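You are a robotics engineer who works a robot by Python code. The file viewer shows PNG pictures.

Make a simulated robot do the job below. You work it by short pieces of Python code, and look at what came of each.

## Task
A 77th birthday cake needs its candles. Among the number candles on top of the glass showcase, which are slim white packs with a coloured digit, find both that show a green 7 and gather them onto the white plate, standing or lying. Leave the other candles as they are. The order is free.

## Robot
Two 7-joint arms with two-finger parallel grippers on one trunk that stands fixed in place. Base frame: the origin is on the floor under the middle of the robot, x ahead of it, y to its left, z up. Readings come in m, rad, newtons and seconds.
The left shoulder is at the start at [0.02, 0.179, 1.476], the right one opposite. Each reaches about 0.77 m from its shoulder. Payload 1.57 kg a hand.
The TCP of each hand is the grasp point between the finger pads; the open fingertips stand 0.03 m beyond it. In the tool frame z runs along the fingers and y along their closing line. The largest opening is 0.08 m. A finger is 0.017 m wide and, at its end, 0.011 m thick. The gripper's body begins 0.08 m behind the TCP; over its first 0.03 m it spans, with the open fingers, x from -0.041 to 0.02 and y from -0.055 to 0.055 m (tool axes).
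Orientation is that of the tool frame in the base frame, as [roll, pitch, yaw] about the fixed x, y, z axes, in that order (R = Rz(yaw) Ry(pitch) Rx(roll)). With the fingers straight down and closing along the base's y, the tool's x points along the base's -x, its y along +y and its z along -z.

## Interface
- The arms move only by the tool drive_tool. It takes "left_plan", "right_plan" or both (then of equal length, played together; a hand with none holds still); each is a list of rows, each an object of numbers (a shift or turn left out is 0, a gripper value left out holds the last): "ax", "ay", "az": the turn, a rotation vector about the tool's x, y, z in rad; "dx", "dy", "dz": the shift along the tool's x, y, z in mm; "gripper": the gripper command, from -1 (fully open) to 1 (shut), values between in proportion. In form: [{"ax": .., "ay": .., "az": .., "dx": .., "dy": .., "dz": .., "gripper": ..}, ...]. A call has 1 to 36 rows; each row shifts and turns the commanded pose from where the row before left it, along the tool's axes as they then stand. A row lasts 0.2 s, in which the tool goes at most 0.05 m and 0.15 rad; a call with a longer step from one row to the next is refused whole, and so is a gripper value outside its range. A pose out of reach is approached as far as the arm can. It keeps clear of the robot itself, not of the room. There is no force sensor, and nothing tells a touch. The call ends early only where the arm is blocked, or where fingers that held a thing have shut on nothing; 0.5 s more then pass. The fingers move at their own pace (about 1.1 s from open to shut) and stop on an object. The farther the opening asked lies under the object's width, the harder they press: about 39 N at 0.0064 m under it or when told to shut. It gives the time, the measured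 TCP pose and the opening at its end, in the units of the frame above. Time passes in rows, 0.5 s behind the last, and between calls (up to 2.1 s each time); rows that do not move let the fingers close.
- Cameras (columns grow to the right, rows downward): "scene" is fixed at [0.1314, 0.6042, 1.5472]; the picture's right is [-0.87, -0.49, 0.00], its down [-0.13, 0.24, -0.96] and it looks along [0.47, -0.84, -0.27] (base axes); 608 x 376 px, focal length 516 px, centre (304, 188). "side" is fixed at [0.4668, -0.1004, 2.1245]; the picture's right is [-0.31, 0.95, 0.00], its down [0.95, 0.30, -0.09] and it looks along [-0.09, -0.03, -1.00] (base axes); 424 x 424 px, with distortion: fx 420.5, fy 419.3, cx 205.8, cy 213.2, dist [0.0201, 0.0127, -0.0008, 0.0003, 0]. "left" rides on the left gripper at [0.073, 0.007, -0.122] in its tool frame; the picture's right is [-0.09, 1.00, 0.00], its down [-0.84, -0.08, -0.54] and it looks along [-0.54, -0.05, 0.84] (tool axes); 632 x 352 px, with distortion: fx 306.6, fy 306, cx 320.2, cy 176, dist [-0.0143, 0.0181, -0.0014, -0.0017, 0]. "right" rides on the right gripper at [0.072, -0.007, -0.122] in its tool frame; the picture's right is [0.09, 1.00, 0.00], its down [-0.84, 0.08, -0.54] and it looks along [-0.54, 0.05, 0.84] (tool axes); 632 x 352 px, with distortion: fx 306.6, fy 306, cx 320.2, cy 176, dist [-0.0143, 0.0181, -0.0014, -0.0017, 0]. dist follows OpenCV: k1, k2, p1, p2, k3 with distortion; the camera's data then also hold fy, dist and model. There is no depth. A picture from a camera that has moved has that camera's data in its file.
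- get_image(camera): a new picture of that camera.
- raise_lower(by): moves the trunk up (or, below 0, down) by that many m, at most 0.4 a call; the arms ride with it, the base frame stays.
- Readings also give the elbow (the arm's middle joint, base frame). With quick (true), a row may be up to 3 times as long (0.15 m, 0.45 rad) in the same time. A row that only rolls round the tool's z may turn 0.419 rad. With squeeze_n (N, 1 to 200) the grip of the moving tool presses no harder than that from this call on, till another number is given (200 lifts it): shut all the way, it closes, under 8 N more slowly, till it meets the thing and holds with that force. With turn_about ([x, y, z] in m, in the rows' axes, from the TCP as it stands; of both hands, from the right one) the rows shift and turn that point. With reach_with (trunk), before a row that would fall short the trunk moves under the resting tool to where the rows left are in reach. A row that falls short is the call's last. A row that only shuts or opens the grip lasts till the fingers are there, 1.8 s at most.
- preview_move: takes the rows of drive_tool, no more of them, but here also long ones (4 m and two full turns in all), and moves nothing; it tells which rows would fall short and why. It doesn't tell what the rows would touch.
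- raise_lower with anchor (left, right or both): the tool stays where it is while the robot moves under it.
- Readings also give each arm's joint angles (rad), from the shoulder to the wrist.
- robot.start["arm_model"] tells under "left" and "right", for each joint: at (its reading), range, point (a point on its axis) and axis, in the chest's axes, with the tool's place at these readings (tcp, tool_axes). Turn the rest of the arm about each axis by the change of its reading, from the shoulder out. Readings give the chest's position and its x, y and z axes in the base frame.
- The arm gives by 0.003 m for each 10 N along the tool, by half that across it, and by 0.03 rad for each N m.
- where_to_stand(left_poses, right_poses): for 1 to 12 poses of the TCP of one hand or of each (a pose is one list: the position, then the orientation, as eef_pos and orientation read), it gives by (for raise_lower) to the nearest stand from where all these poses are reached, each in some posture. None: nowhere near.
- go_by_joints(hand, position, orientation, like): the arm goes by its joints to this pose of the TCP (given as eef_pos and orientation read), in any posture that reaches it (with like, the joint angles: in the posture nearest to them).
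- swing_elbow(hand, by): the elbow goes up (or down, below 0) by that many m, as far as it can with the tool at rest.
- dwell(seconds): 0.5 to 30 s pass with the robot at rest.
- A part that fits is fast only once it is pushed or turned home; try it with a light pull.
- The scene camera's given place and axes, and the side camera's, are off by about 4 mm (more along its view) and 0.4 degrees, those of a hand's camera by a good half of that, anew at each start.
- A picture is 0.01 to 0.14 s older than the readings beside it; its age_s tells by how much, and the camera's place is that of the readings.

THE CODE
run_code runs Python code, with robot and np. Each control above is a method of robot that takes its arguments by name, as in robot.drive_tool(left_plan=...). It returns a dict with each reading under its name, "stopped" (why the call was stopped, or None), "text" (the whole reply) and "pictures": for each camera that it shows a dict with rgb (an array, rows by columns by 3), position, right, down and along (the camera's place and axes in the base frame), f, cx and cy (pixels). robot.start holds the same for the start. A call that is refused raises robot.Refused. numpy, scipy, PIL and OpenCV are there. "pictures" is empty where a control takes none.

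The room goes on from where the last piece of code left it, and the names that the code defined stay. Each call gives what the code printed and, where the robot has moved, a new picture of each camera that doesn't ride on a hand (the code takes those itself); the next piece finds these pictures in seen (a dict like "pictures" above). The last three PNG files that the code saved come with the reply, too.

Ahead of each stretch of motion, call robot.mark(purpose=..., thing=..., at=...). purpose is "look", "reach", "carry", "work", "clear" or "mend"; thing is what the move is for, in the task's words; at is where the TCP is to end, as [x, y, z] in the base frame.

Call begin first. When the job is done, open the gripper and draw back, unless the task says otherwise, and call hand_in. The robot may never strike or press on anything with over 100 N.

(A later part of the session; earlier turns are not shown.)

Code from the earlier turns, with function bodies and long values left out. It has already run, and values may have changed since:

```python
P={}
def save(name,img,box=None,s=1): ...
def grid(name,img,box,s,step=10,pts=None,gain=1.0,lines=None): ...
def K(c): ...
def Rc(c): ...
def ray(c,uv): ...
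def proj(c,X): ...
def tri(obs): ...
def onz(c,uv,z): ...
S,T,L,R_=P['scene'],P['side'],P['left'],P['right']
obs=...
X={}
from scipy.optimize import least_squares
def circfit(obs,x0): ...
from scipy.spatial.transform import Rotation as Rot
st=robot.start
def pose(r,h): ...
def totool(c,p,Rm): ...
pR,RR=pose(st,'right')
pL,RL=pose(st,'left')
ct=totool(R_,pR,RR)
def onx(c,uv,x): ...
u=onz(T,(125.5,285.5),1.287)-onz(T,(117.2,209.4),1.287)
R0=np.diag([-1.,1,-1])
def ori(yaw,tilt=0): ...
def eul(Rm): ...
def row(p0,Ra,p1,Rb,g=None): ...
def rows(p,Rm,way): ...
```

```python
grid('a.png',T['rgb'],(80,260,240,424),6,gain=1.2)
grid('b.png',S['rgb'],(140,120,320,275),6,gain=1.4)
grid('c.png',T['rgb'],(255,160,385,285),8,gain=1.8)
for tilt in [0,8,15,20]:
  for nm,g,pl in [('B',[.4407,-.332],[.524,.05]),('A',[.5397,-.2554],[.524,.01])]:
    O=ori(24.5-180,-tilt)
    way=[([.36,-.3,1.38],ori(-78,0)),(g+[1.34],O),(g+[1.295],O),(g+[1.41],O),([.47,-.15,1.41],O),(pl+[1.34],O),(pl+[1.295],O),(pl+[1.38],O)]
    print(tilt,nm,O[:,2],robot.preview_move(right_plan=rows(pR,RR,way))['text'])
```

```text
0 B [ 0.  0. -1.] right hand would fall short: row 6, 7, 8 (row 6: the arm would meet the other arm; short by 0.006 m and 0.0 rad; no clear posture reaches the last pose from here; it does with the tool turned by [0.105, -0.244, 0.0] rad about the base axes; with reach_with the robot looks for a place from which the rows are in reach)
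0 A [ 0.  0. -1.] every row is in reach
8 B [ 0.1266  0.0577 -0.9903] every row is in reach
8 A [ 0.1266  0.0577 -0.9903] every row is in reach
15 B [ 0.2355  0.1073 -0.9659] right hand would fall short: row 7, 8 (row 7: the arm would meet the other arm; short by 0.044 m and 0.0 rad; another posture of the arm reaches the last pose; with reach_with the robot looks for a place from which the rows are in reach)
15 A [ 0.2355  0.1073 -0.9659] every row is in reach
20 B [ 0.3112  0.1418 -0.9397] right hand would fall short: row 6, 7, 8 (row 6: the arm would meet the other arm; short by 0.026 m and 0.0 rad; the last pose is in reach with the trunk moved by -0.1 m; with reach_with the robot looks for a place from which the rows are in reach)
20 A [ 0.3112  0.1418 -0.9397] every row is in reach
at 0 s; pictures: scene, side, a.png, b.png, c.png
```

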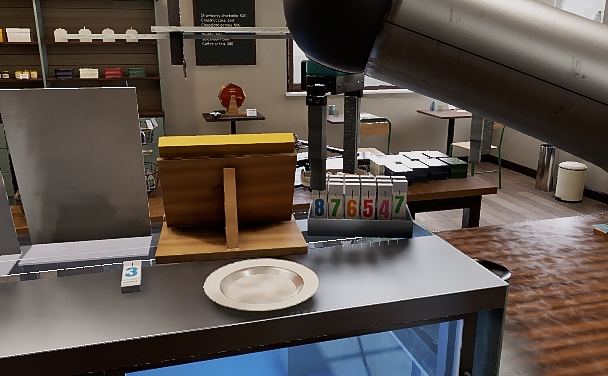

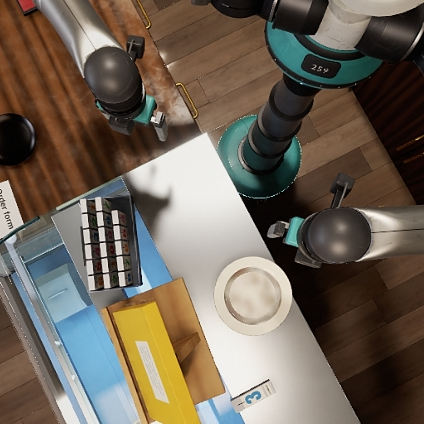

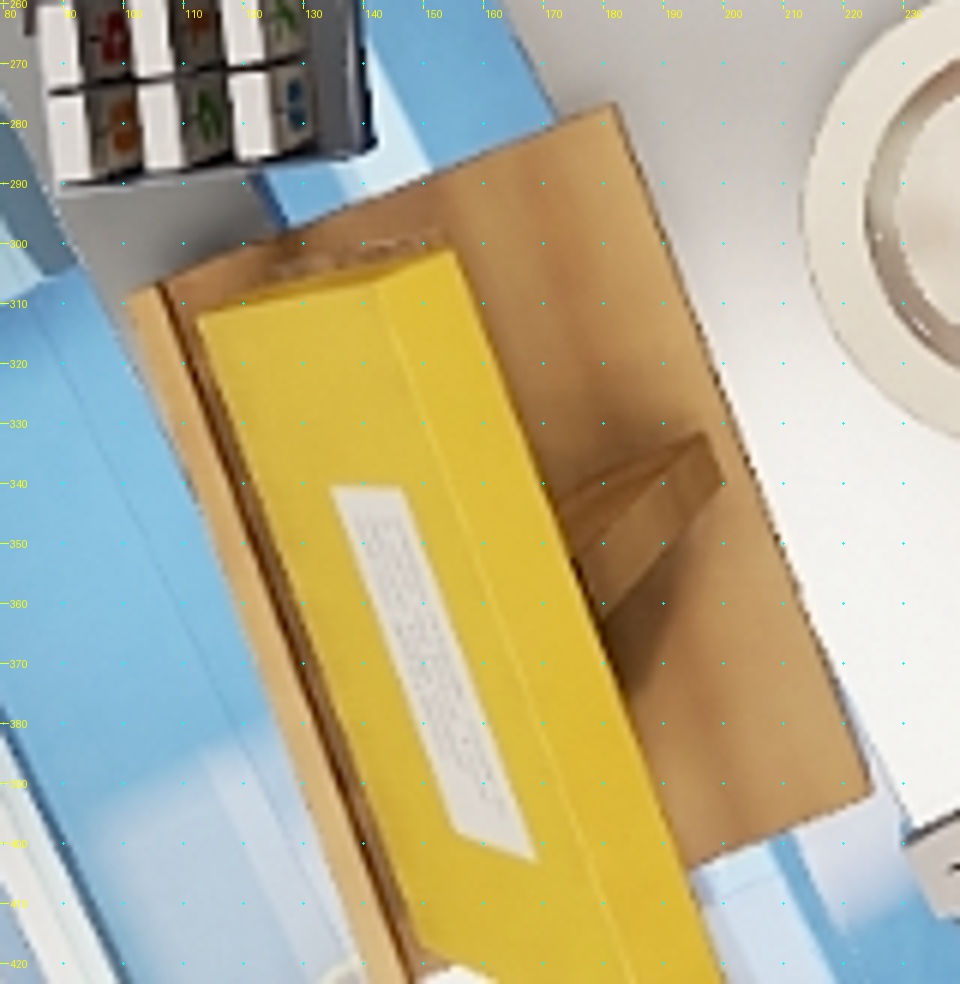

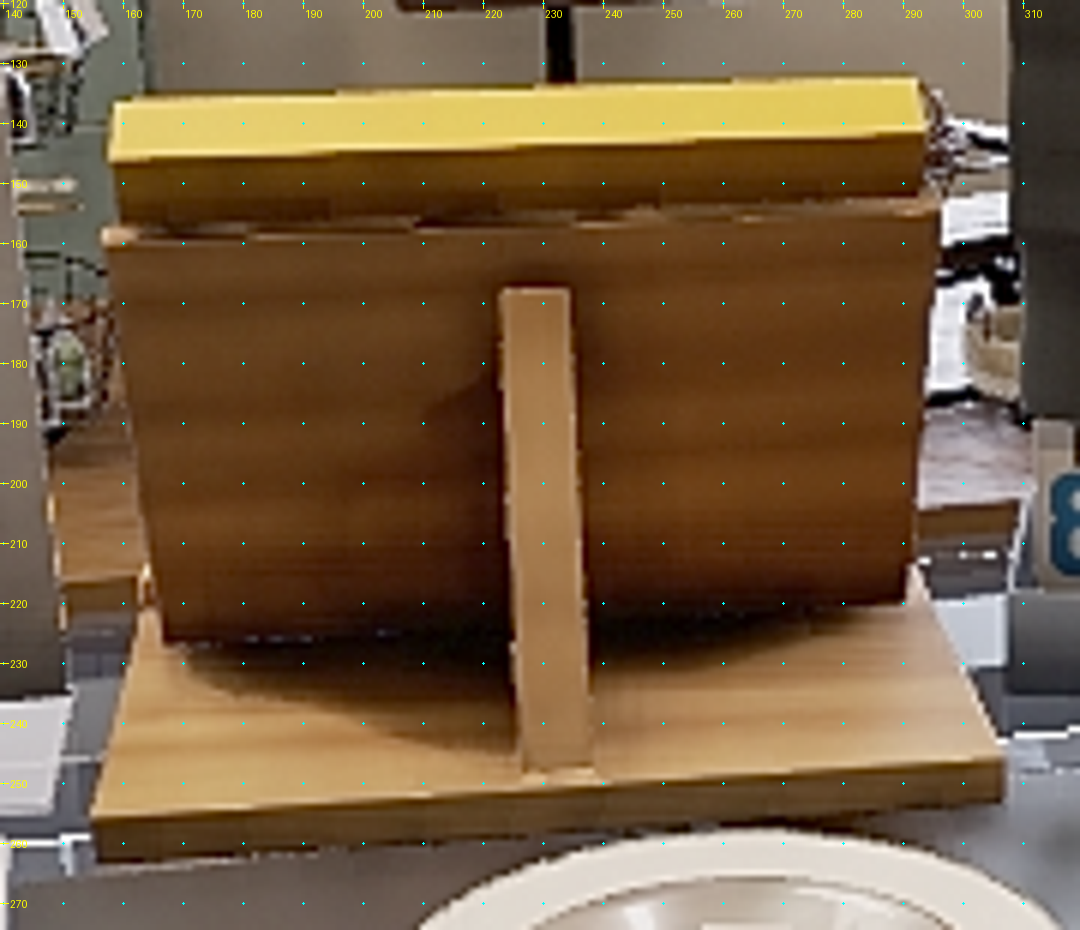

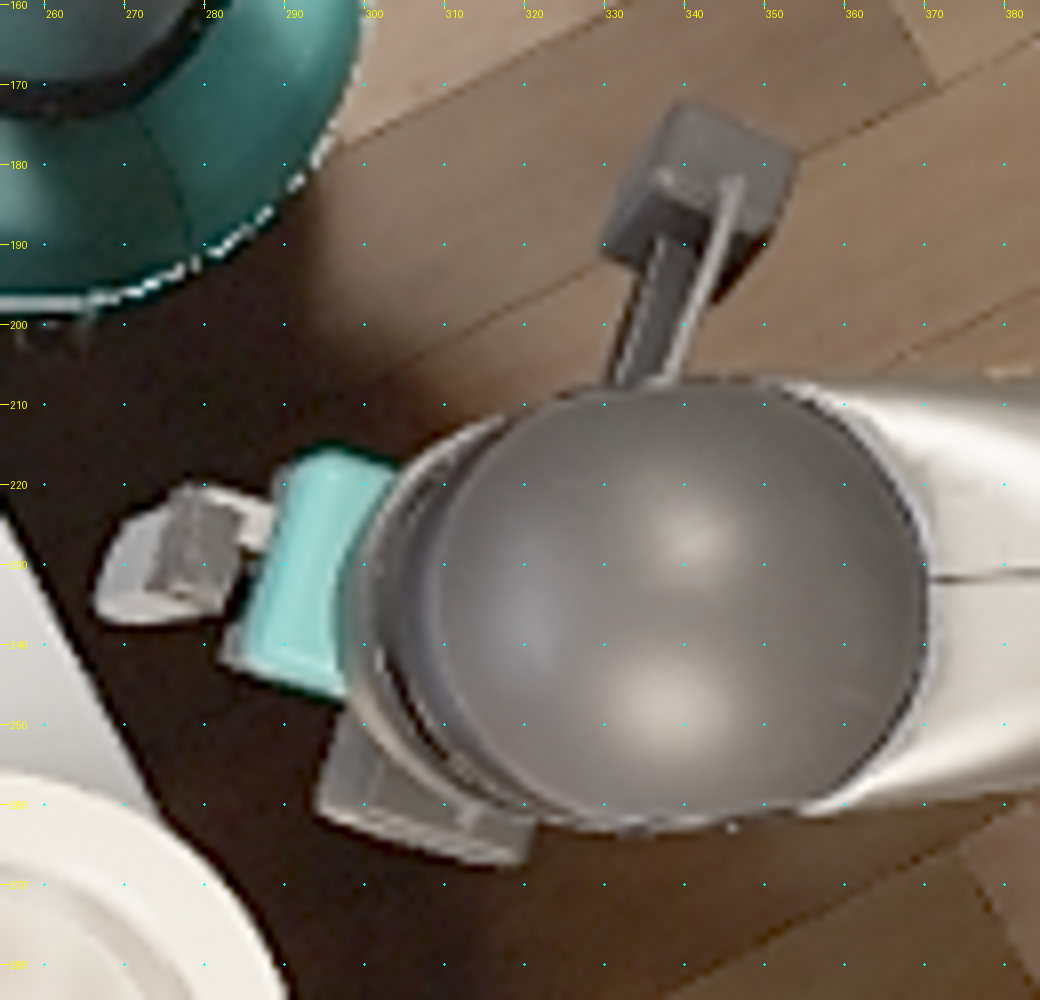

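```python
obs['y top']=[(T,(142,306.5)),(S,(292,132))]
obs['y front']=[(T,(155,301)),(S,(293.5,141))]
obs['w n']=[(T,(181.5,276.7)),(S,(306.5,245.7)),(R_,(409,251))]
obs['w f']=[(T,(224.5,392)),(S,(154.5,255.8)),(L,(331,277))]
for k in ['y top','y front','w n','w f']:
    X[k],e=tri(obs[k]);print(k,X[k],e)
cams={'S':S,'T':T,'L':L,'R':R_}
name={id(v):k for k,v in cams.items()}
known=[(R_,pR+RR@[.0085,.0415,.03],(398,125.3)),(R_,pR+RR@[-.0085,.0415,.03],(391.5,152.3)),(R_,pR+RR@[.0085,-.0415,.03],(241.8,111.7)),(R_,pR+RR@[-.0085,-.0415,.03],(243.3,140.5))]
def adj(c,q):
    d=dict(c);d['position']=c['position']+q[:3];M=Rot.from_rotvec(q[3:]).as_matrix()
    for k in['right','down','along']: d[k]=M@c[k]
    return d
keys=[k for k in obs if k!='w f']
circ=[[(S,[(203,286),(318.5,281),(262,257.6),(258,310.7)]),(L,[(315,101),(383,161),(315,220),(246.3,163)]),(T,[(252,255.7),(291.7,295),(252,335.3),(213,295)])],
[(S,[(219.3,286),(303.5,282),(262,265.5),(260,303.3)]),(L,[(314,120.3),(364.5,163),(315,206),(265,163)]),(T,[(252,266.5),(281,295),(252,324.3),(223.5,295)])],
[(S,[(227.3,290),(295.7,287),(262,273.3)]),(L,[(314,126.3),(354.3,160),(315,195.3),(274.7,160)]),(T,[(252,271.3),(275.5,295),(252,318),(229,295)])]]
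def unpack(p):
    C={k:adj(cams[k],p[6*i:6*i+6]) for i,k in enumerate('STLR')}
    return C,p[24:32],p[32:].reshape(-1,3)
def f(p):
    C,pl,Xs=unpack(p);r=[]
    for k,x in zip(keys,Xs):
        for c,uv in obs[k]: r+=list((proj(C[name[id(c)]],x)[0]-uv)/.5)
    for c,x,uv in known: r+=list((proj(C[name[id(c)]],x)[0]-uv)/1.5)
    for i,cc in enumerate(circ):
        for c,uvs in cc:
            for uv in uvs: r.append((np.linalg.norm(onz(C[name[id(c)]],uv,pl[2+i])[:2]-pl[:2])-pl[5+i])/.001)
    for i,k in enumerate('STLR'):
        s=1 if k in'ST' else .6
        r+=list(p[6*i:6*i+3]/(.003*s))+list(p[6*i+3:6*i+6]/(.005*s))
    return np.array(r)
p0=np.r_[np.zeros(24),.524,.028,1.208,1.205,1.196,.085,.062,.051,np.concatenate([X[k] for k in keys])]
sol=least_squares(f,p0,x_scale=.003);C,pl,Xs=unpack(sol.x)
print(sol.x[:24].reshape(4,6),np.abs(sol.fun).max(),pl)
XA=dict(zip(keys,Xs))
for k in keys:print(k,XA[k])
cA=np.mean([XA['A '+k] for k in['bn','fn','ff','bf']],0);cB=np.mean([XA['B '+k] for k in['bn','fn','ff','bf']],0);c4=np.mean([XA['4 '+k] for k in['bn','fn','ff','bf']],0)
print(cA,cB,np.degrees(np.arctan2(*(cA-c4)[1::-1])))
grid('a.png',T['rgb'],(220,370,290,420),12)
grid('b.png',L['rgb'],(325,235,410,300),10)
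```

```text
y top [ 0.5908 -0.1742  1.3945] [array([0.3, 1.9]), array([1.8, 0.2])]
y front [ 0.5772 -0.1569  1.3825] [array([0.4, 2. ]), array([2. , 0.2])]
w n [ 0.5344 -0.13    1.2039] [array([1.7, 1.2]), array([3. , 1.4]), array([-2. ,  2.9])]
w f [0.7362 0.0323 1.2032] [array([2.1, 1.6]), array([1.5, 1.4]), array([-2.5,  1.1])]
[[-0.0021  0.0008  0.0013 -0.0009  0.0072 -0.0054]
 [-0.0014  0.0012  0.0017  0.0045  0.0033  0.0019]
 [ 0.001  -0.0023 -0.0031  0.0013  0.0019  0.0002]
 [ 0.     -0.0016 -0.0001  0.0014 -0.0031 -0.0002]] 1.7093297936376557 [0.5188 0.0292 1.2081 1.2054 1.197  0.0846 0.0616 0.0503]
B bn [ 0.4256 -0.3406  1.2898]
B fn [ 0.4208 -0.3303  1.29  ]
B ff [ 0.4466 -0.3194  1.289 ]
B bf [ 0.4519 -0.3299  1.2887]
1 bn [ 0.4381 -0.3677  1.2897]
1 fn [ 0.4336 -0.3573  1.2893]
1 ff [ 0.4595 -0.3462  1.2885]
4 bn [ 0.4406 -0.3007  1.2899]
4 fn [ 0.4361 -0.2905  1.2898]
4 ff [ 0.4618 -0.2786  1.2893]
4 bf [ 0.4666 -0.289   1.2895]
A bn [ 0.5242 -0.2622  1.2884]
A fn [ 0.5194 -0.2511  1.2884]
A ff [ 0.5448 -0.2396  1.2892]
A bf [ 0.5498 -0.2504  1.2895]
A2 fn [ 0.5319 -0.2775  1.2892]
A2 ff [ 0.5568 -0.266   1.2902]
rack bot n [ 0.3929 -0.2898  1.1933]
rack bot f [ 0.5712 -0.2068  1.1911]
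rack top f [ 0.5719 -0.2077  1.2252]
rack top n [ 0.3929 -0.29    1.228 ]
y top [ 0.5844 -0.1713  1.3942]
y front [ 0.5708 -0.1538  1.3823]
w n [ 0.5295 -0.1294  1.2051]
[ 0.5346 -0.2508  1.2889] [ 0.4362 -0.3301  1.2894] 25.04063981593725
at 0 s; pictures: a.png, b.png
```

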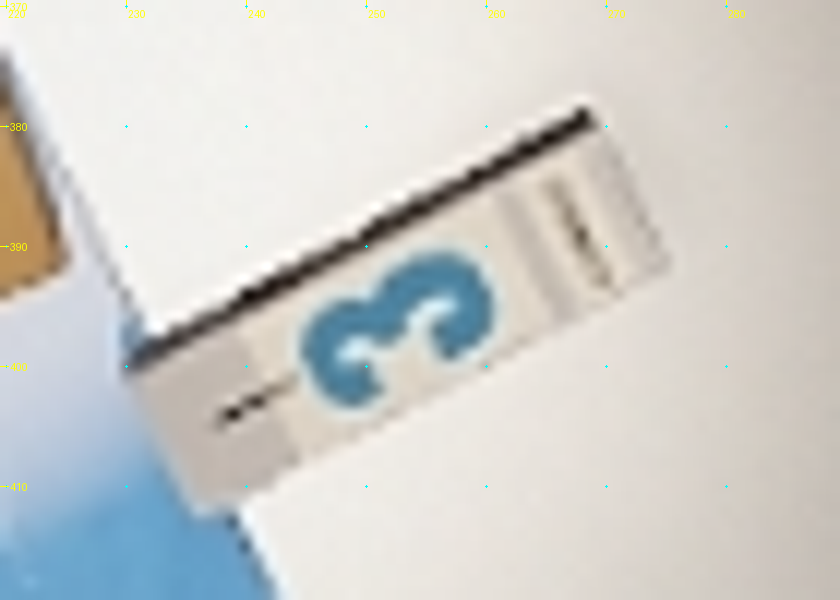

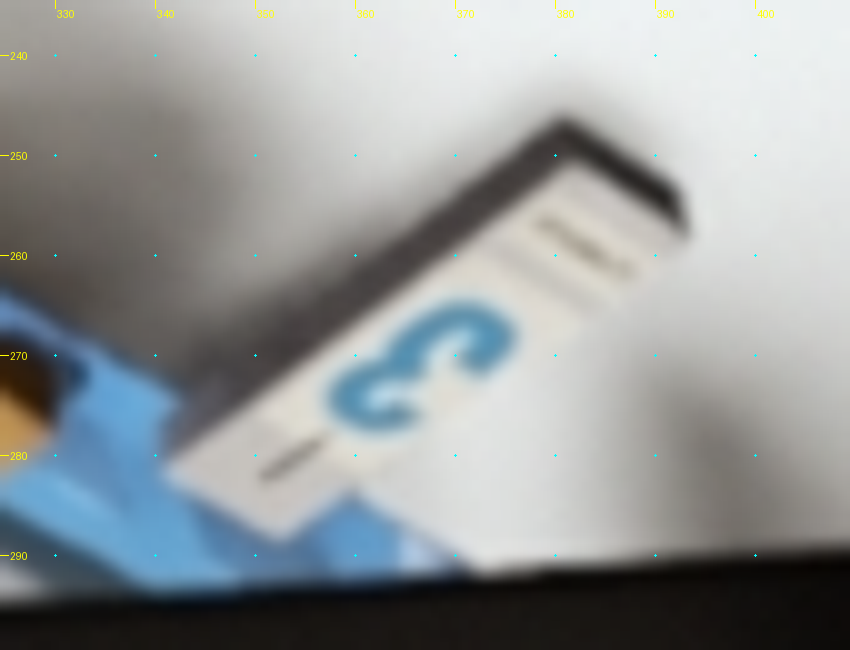

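```python
from scipy.spatial.transform import Slerp
YAW=24.8
U=np.array([np.cos(np.radians(YAW)),np.sin(np.radians(YAW)),0]);N=np.array([-U[1],U[0],0]);Z=np.array([0,0,1.])
O=ori(YAW-180,-8)
def ease(n,k=3):
    v=np.array([min(1,(i+1)/(k+1),(n-i)/(k+1)) for i in range(n)]);return np.cumsum(v)/v.sum()
pre=cB-.0024*U+Z*.048
ss=ease(22)
wayR=[(np.r_[pR[:2]+(pre[:2]-pR[:2])*s,pR[2]+(pre[2]-pR[2])*s**2],ori((YAW-180)*s,-8*s),-1+1.5*min(1,s*1.3)) for s in ss]
pLe=np.array([.27,.13,1.43])
wayL=[(pL+(pLe-pL)*s,RL) for s in ss]
rp,lp=rows(pR,RR,wayR),rows(pL,RL,wayL)
print(max(np.linalg.norm([r['ax'],r['ay'],r['az']]) for r in rp))
t=robot.preview_move(right_plan=rp,left_plan=lp)['text'];print(t)
if 'short' not in t:
    robot.mark(purpose='reach',thing='green 7 candle in the middle row',at=[float(v) for v in pre])
    r=robot.drive_tool(right_plan=rp,left_plan=lp);print(r['text'],pre,eul(O))
    H1=robot.get_image(camera='right')['pictures']['right']
    save('a.png',H1['rgb'],None,2)
```

```text
0.14275479682705314
every row is in reach
t: 4.9
left_eef_pos: [0.2689, 0.1304, 1.4299]
left_orientation: [-3.14, 0.0, -3.14]
left_gripper_width: 0.0799
left_joint angles: [2.054, 0.874, -1.459, 2.211, -1.025, 1.756, -1.731]
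left_elbow: [0.2008, 0.3851, 1.5745]
right_eef_pos: [0.4346, -0.3303, 1.3377]
right_orientation: [-3.139, -0.137, 0.43]
right_gripper_width: 0.0204
right_joint angles: [1.761, 1.168, -1.585, 1.623, -1.489, 1.59, 0.031]
right_elbow: [0.1546, -0.4342, 1.5009]
left joints allow a turn about the tool's z of: [1.396, -5.236]
right joints allow a turn about the tool's z of: [2.967, -2.967]
trunk travel left (down, up): [-0.529, 0.041]
chest position: [0.0003, -0.0007, 1.4758]
chest axes: [[1.0, 0.0, 0.0], [0.0, 1.0, -0.0001], [0.0, 0.0001, 1.0]] [ 0.4341 -0.3311  1.3374] [np.float64(3.141592653589793), np.float64(-0.13962634015954611), np.float64(0.4328416544945941)]
at 5 s; pictures: scene, side, a.png
```

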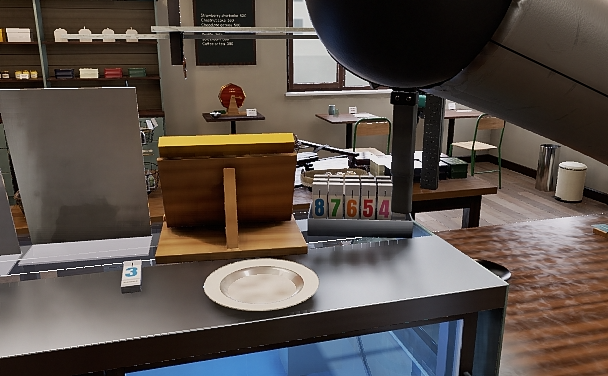

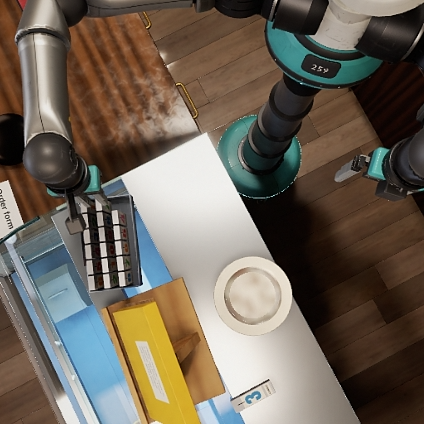

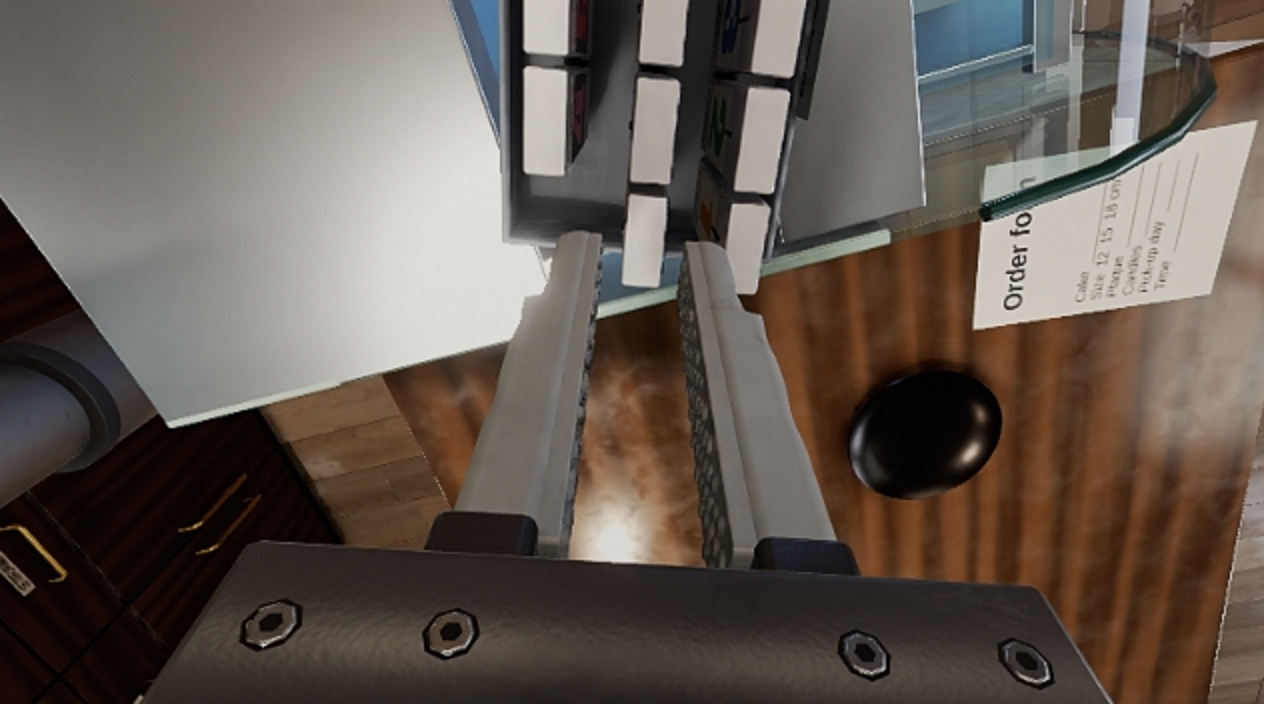

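```python
grid('a.png',H1['rgb'],(250,20,400,170),7)
```

```text
at 5 s; pictures: a.png
```

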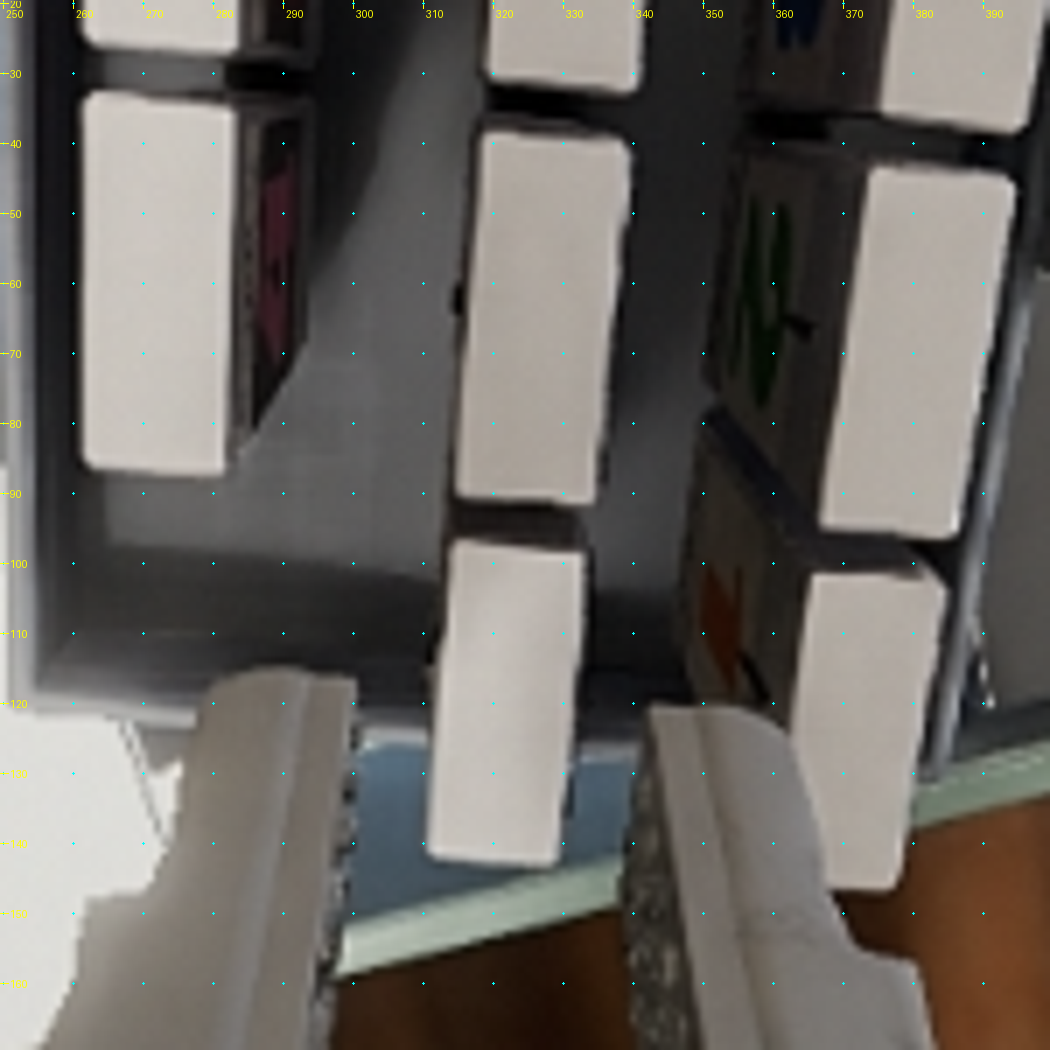

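```python
qR=sol.x[18:24];qt=np.r_[RR.T@qR[:3],RR.T@qR[3:]]
def cal(c,r):
    p,Rm=pose(r,'right');return adj(c,np.r_[Rm@qt[:3],Rm@qt[3:]])
p1,R1=pose(r,'right');h=cal(H1,r)
B=np.array([U,N,Z])
ct=totool(h,p1,R1);print(ct['position'])
def onzt(c,uv,z):
    d=ray(c,uv);return c['position']+d*(z-c['position'][2])/d[2]
for uv in[(300.4,116.7),(342.2,120.3),(338,145),(278,120),(363,127)]:print('finger',onx(ct,uv,.0085),onzt(ct,uv,.03))
px={'B ff':(314,96.3),'B bf':(333.3,98),'B fn':(310.4,142),'B bn':(329.3,143.3),'1 ff':(365.3,101.2),'4 fn':(261.3,86.3),'4 bn':(281.7,87.7),'4 ff':(261.3,32.6),'4 bf':(283.3,34.3)}
for k,uv in px.items():
    x,e=tri([(h,uv)]+[(C[name[id(c)]],v) for c,v in obs[k]])
    print(k,B@(onz(h,uv,1.289)-p1),x,e)
```

```text
[ 0.0706 -0.0083 -0.1231]
finger [ 0.0085 -0.0133  0.0288] [ 0.008  -0.0133  0.03  ]
finger [0.0085 0.0088 0.0289] [0.008 0.009 0.03 ]
finger [ 0.0085  0.0052 -0.0003] [-0.0068  0.0085  0.03  ]
finger [ 0.0085 -0.0242  0.022 ] [ 0.0051 -0.0251  0.03  ]
finger [0.0085 0.0192 0.0223] [0.0052 0.0207 0.03  ]
B ff [ 0.0196  0.0069 -0.0487] [ 0.4473 -0.3182  1.2887] [array([1.7, 5.1]), array([1.4, 0.3]), array([0. , 0.2]), array([-0.8,  0.3])]
B bf [ 0.0196 -0.0043 -0.0487] [ 0.4529 -0.3288  1.2878] [array([2.9, 3.9]), array([1.1, 0.1]), array([0.6, 0.7])]
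B fn [-0.0084  0.0069 -0.0487] [ 0.4217 -0.3296  1.2893] [array([1.1, 4.8]), array([1. , 0.2]), array([0.1, 0.5]), array([-0.6,  0.4])]
B bn [-0.0082 -0.0048 -0.0487] [ 0.4271 -0.3406  1.2877] [array([1.7, 3.8]), array([ 0.2, -0.3]), array([0.7, 1.1])]
1 ff [ 0.0194 -0.0232 -0.0487] [ 0.4606 -0.3454  1.2872] [array([1.4, 3.1]), array([ 1.4, -0.2]), array([-0.1,  0.5])]
4 fn [ 0.0226  0.0373 -0.0487] [ 0.437  -0.2894  1.2894] [array([1.8, 6.1]), array([1.3, 0.2]), array([0.1, 0.8]), array([-0.6,  0.1])]
4 bn [ 0.0228  0.0257 -0.0487] [ 0.4424 -0.3     1.2884] [array([2.4, 5.4]), array([0.4, 0.4]), array([0.8, 1.1])]
4 ff [ 0.0505  0.0374 -0.0487] [ 0.4625 -0.2774  1.2891] [array([2.1, 6.3]), array([1.3, 0. ]), array([0.1, 0.4]), array([-0.9, -0.2])]
4 bf [ 0.0507  0.0258 -0.0487] [ 0.468  -0.2881  1.289 ] [array([2.5, 5.6]), array([0.7, 0.7]), array([0.6, 0.9])]
at 5 s; pictures: none, as the robot has not moved
```

```python
gB=p1+.002*U-.0007*N;gB[2]=1.292
robot.mark(purpose='reach',thing='green 7 candle in the middle row',at=[float(v) for v in gB])
way=[(np.r_[gB[:2],z],O) for z in [1.329,1.317,1.305,1.296,1.292,1.292]]+[(gB,O,1)]
r=robot.drive_tool(right_plan=rows(p1,R1,way),squeeze_n=15);print(r['text'],gB)
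rB=r
H2=robot.get_image(camera='right')['pictures']['right']
save('a.png',H2['rgb'],None,2)
```

```text
t: 7.2
left_eef_pos: [0.269, 0.1301, 1.4298]
left_orientation: [-3.14, 0.0, -3.14]
left_gripper_width: 0.0799
left_joint angles: [2.054, 0.873, -1.459, 2.211, -1.026, 1.758, -1.731]
left_elbow: [0.2008, 0.3851, 1.5745]
right_eef_pos: [0.4372, -0.331, 1.2928]
right_orientation: [-3.14, -0.139, 0.432]
right_gripper_width: 0.0112
right_joint angles: [1.665, 1.175, -1.611, 1.632, -1.534, 1.477, 0.026]
right_elbow: [0.1603, -0.4396, 1.486]
right joints allow a turn about the tool's z of: [2.967, -2.967]
trunk travel left (down, up): [-0.529, 0.041]
chest position: [0.0003, -0.0009, 1.4758]
chest axes: [[1.0, 0.0, 0.0], [0.0, 1.0, 0.0], [0.0, 0.0, 1.0]] [ 0.4367 -0.3301  1.292 ]
at 7 s; pictures: scene, side, a.png
```

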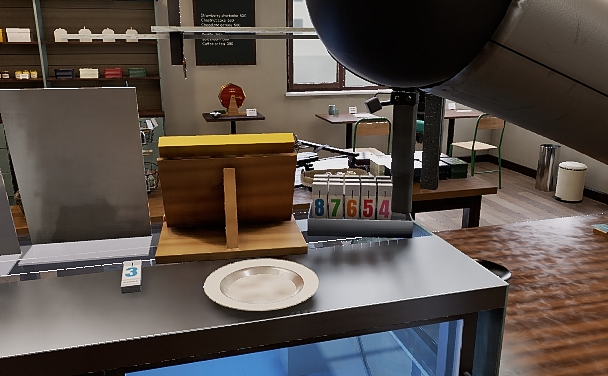

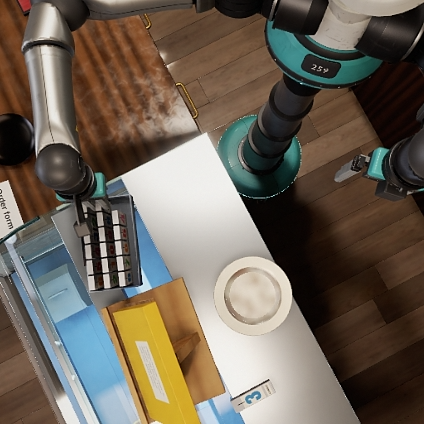

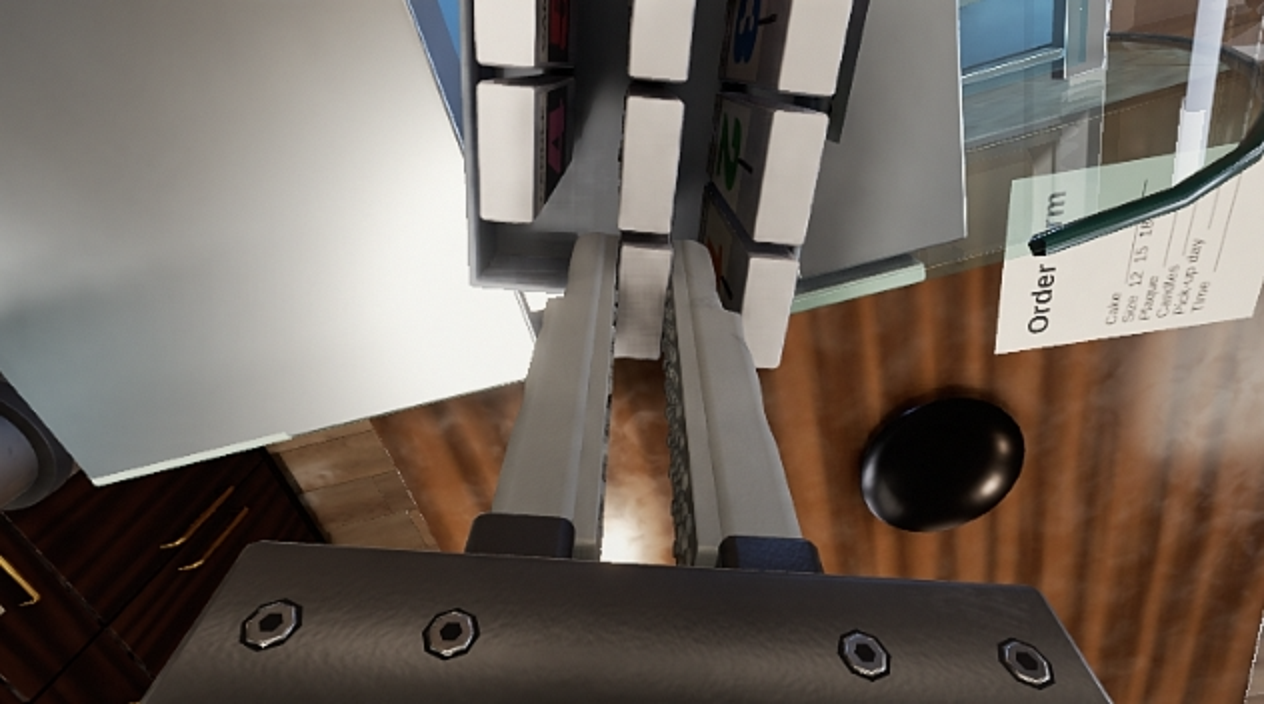

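```python
from scipy.interpolate import BSpline
def curve(ctrl,vmax=.035,v0=.008,v1=.006,acc=.006):
    ctrl=np.array(ctrl);k=2 if len(ctrl)>2 else 1;n=len(ctrl)
    t=np.r_[[0]*k,np.linspace(0,1,n-k+1),[1]*k];pts=BSpline(t,ctrl,k)(np.linspace(0,1,800))
    s=np.r_[0,np.cumsum(np.linalg.norm(np.diff(pts,axis=0),axis=1))]
    for m in range(1,60):
        v=np.array([min(vmax,v0+acc*i,v1+acc*(m-1-i)) for i in range(m)])
        if v.sum()>=s[-1]:break
    q=np.cumsum(v)/v.sum()*s[-1]
    return np.array([np.interp(q,s,pts[:,j]) for j in range(3)]).T
pc=np.array([.5188,.0292,0])
p2,R2=pose(r,'right')
def at(p,z):return np.r_[p[:2],z]
plB=at(pc+.018*U,1.311)
pts=curve([p2,at(p2,1.34),at(p2,1.415),at(p2+.08*N,1.415),[.47,-.08,1.39],at(plB,1.36),plB])
print(pts)
rp=rows(p2,R2,[(p,R2) for p in pts])
t=robot.preview_move(right_plan=rp)['text'];print(t)
if 'short' not in t:
    robot.mark(purpose='carry',thing='first green 7 candle to the white plate',at=[float(v) for v in at(plB,1.296)])
    r=robot.drive_tool(right_plan=rp);print(r['text'],plB)
    r3=r;H3=robot.get_image(camera='right')['pictures']['right']
    save('a.png',H3['rgb'],None,2)
    S3=robot.get_image(camera='scene')['pictures']['scene'];L3=robot.get_image(camera='left')['pictures']['left']
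    grid('b.png',S3['rgb'],(190,170,330,325),7,gain=1.3)
    save('c.png',L3['rgb'],None,2)
```

```text
[[ 0.4372 -0.331   1.3004]
 [ 0.4372 -0.331   1.3136]
 [ 0.4372 -0.331   1.3324]
 [ 0.4372 -0.331   1.357 ]
 [ 0.4369 -0.3303  1.3871]
 [ 0.4287 -0.3127  1.4119]
 [ 0.4165 -0.2825  1.4147]
 [ 0.4156 -0.2497  1.4123]
 [ 0.4215 -0.2174  1.4088]
 [ 0.4309 -0.186   1.4048]
 [ 0.4421 -0.1552  1.4005]
 [ 0.4541 -0.1248  1.3958]
 [ 0.4668 -0.0947  1.3907]
 [ 0.4803 -0.0651  1.385 ]
 [ 0.4947 -0.0361  1.3786]
 [ 0.5102 -0.008   1.3707]
 [ 0.5226  0.0143  1.3587]
 [ 0.5305  0.0285  1.3431]
 [ 0.5341  0.0348  1.3278]
 [ 0.535   0.0365  1.3167]
 [ 0.5351  0.0368  1.311 ]]
every row is in reach
t: 11.9
left_eef_pos: [0.2689, 0.13, 1.4299]
left_orientation: [-3.14, 0.0, -3.14]
left_gripper_width: 0.0799
left_joint angles: [2.053, 0.874, -1.461, 2.211, -1.026, 1.756, -1.731]
left_elbow: [0.2038, 0.3818, 1.5756]
right_eef_pos: [0.5332, 0.0385, 1.3104]
right_orientation: [-3.14, -0.146, 0.431]
right_gripper_width: 0.0112
right_joint angles: [1.681, 0.038, -1.618, 0.904, -1.518, 1.471, 0.436]
right_elbow: [0.3117, -0.1628, 1.5088]
right joints allow a turn about the tool's z of: [2.618, -3.316]
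trunk travel left (down, up): [-0.529, 0.041]
chest position: [0.0006, 0.0004, 1.4752]
chest axes: [[1.0, 0.0, 0.0001], [0.0, 1.0, 0.0001], [-0.0001, -0.0001, 1.0]] [0.5351 0.0368 1.311 ]
at 12 s; pictures: scene, side, a.png, b.png, c.png
```

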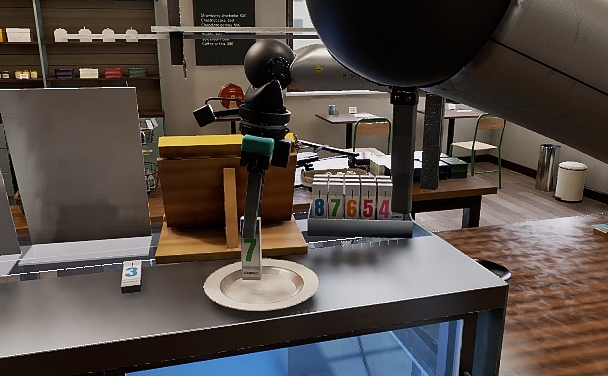

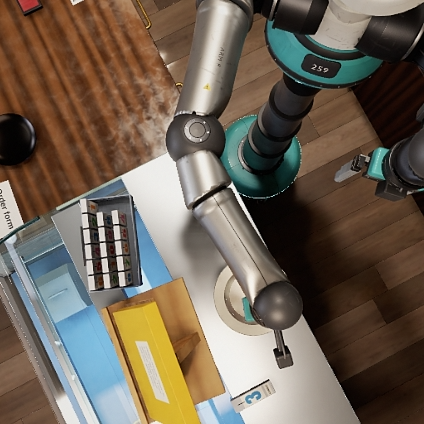

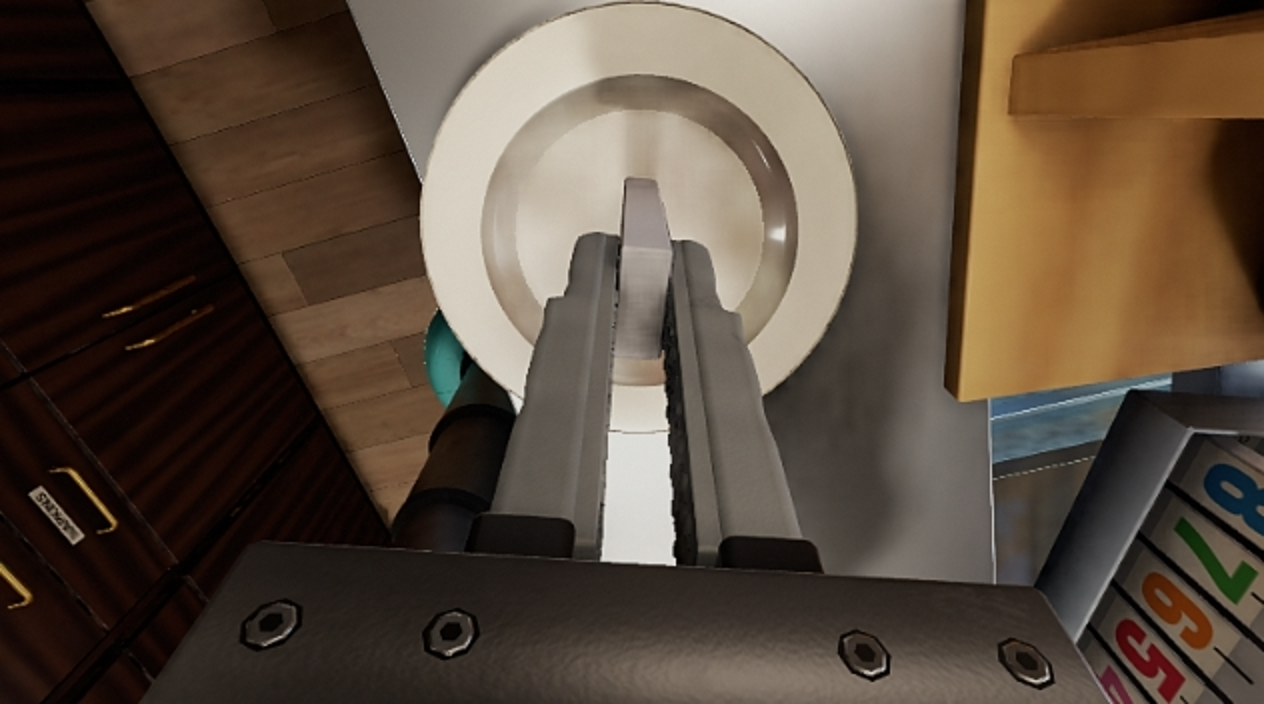

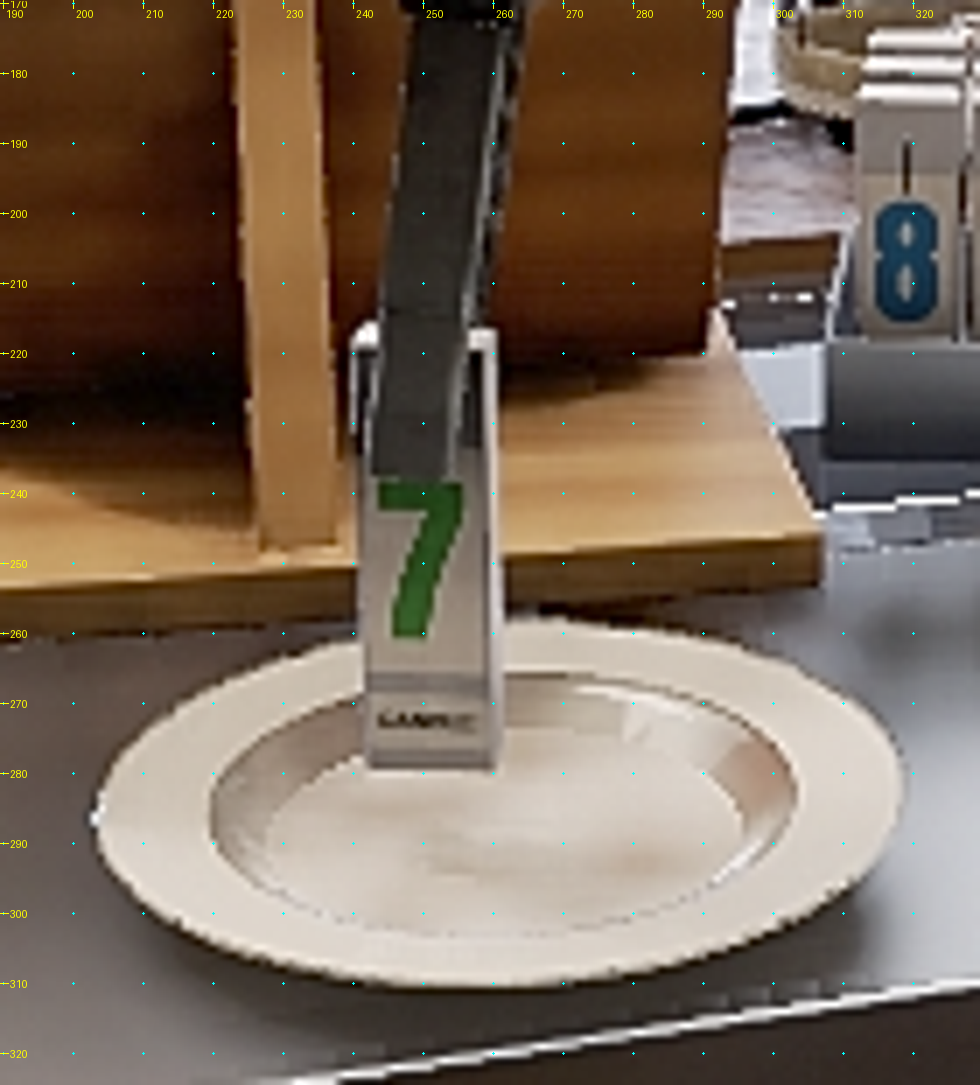

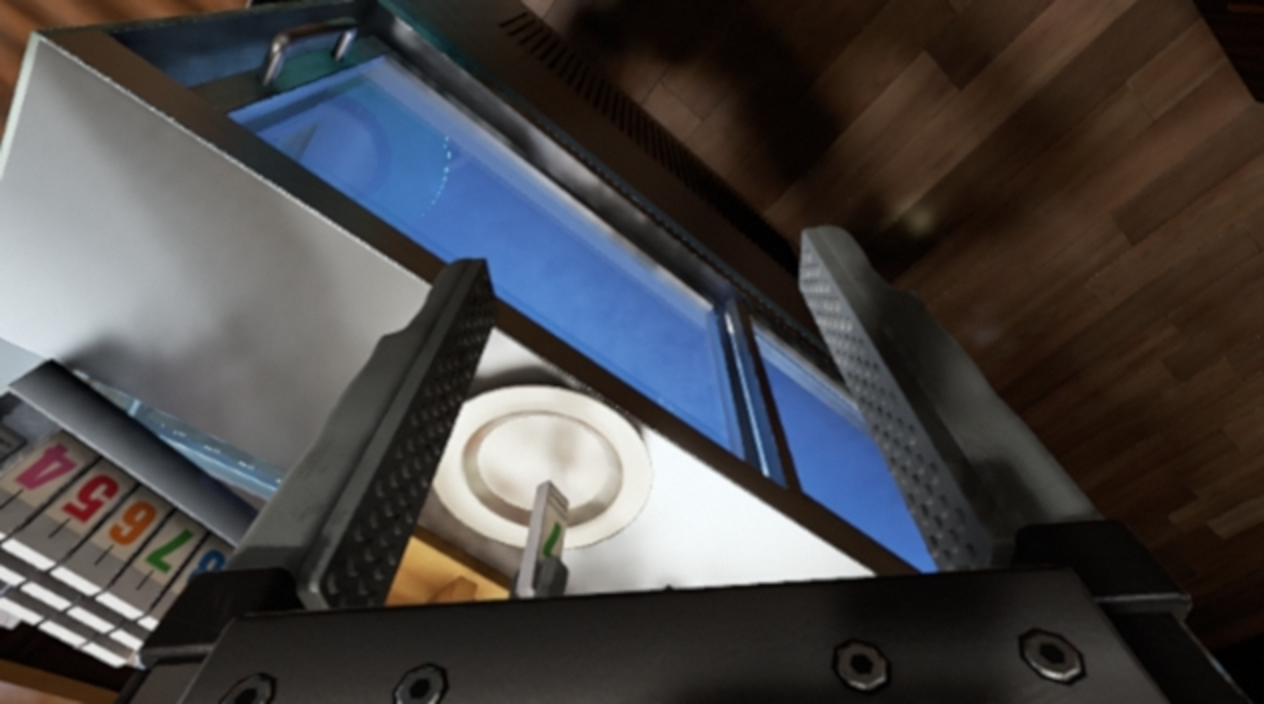

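```python
h=cal(H3,r3)
grid('a.png',H3['rgb'],(235,25,405,200),6)
x,e=tri([(h,(312.3,89)),(C['S'],(241.8,279.3))]);print(x,e)
print('floor',circfit([(C['S'],[(227.3,290),(295.7,287),(262,273.3)]),(h,[(320,54.7),(257.5,115),(381.3,115)])],[.52,.03,1.2,.05]))
print('rim',circfit([(C['S'],[(203,286),(318.5,281),(262,257.6),(258,310.7)]),(h,[(320,.7),(209.8,108),(428.5,108),(320,216)])],[.52,.03,1.2,.085]))
```

```text
[0.5432 0.0498 1.2132] [array([0.9, 4.8]), array([-2.4,  0.5])]
floor (array([0.5199, 0.0303, 1.1963, 0.0519]), np.float64(0.003987967903077733))
rim (array([0.5221, 0.031 , 1.2079, 0.0851]), np.float64(0.004491344875708708))
at 12 s; pictures: a.png
```

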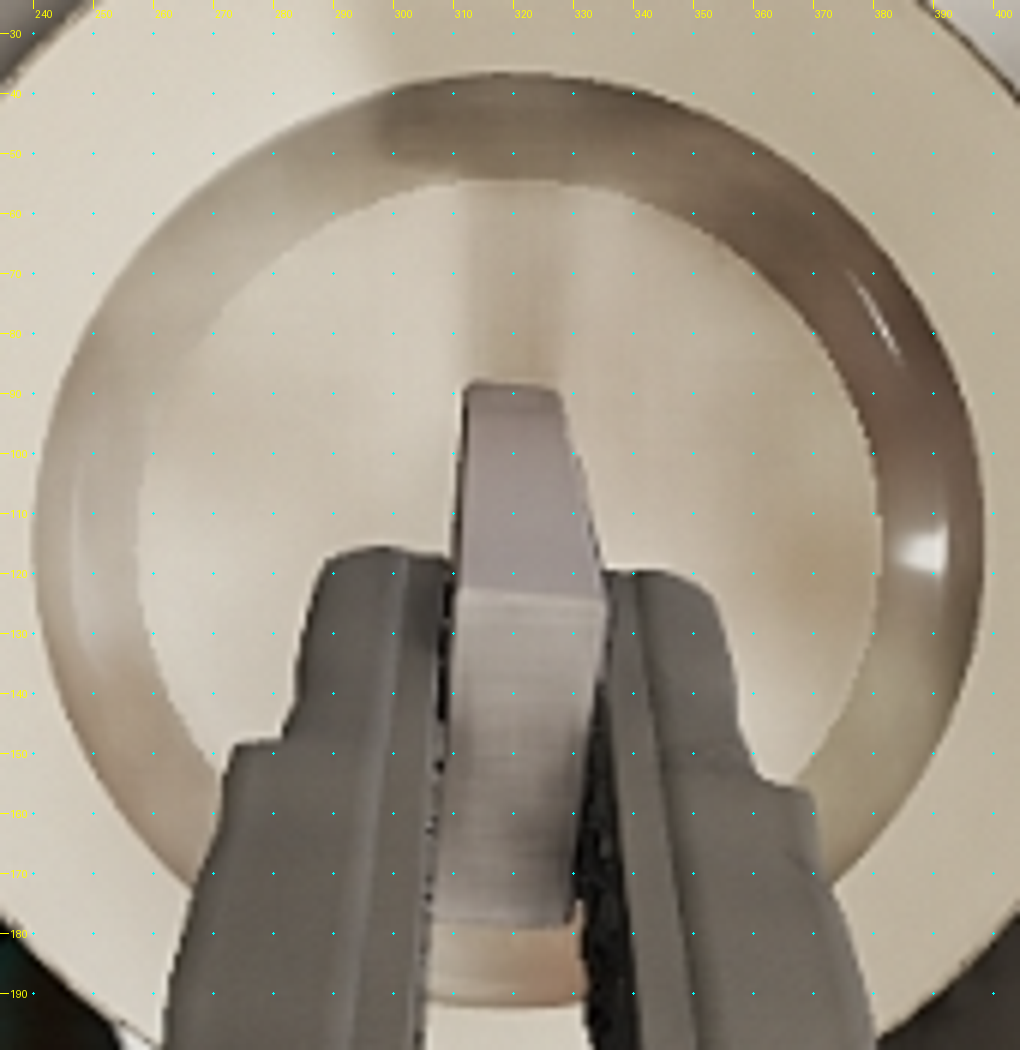

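```python
p3,R3=pose(r,'right')
e=p3+.005*U
way=[(e-Z*d,O) for d in [.007,.012,.0155,.017,.017]]+[(e-Z*.017,O,.5)]
r=robot.drive_tool(right_plan=rows(p3,R3,way));print(r['text'])
r4=r;H4=robot.get_image(camera='right')['pictures']['right']
grid('a.png',H4['rgb'],(235,25,405,200),6)
S4=robot.get_image(camera='scene')['pictures']['scene']
grid('b.png',S4['rgb'],(190,170,330,325),7,gain=1.3)
```

```text
t: 13.5
left_eef_pos: [0.269, 0.1301, 1.4298]
left_orientation: [-3.14, 0.0, -3.14]
left_gripper_width: 0.0799
left_joint angles: [2.053, 0.874, -1.461, 2.211, -1.026, 1.756, -1.731]
left_elbow: [0.2038, 0.3818, 1.5756]
right_eef_pos: [0.5387, 0.039, 1.2954]
right_orientation: [3.134, -0.137, 0.43]
right_gripper_width: 0.02
right_joint angles: [1.651, -0.002, -1.632, 0.829, -1.531, 1.456, 0.401]
right_elbow: [0.3107, -0.1505, 1.5011]
right joints allow a turn about the tool's z of: [2.618, -3.316]
trunk travel left (down, up): [-0.529, 0.041]
chest position: [0.0007, 0.0005, 1.4752]
chest axes: [[1.0, 0.0, 0.0], [0.0, 1.0, 0.0], [0.0, 0.0, 1.0]]
at 14 s; pictures: scene, side, a.png, b.png
```

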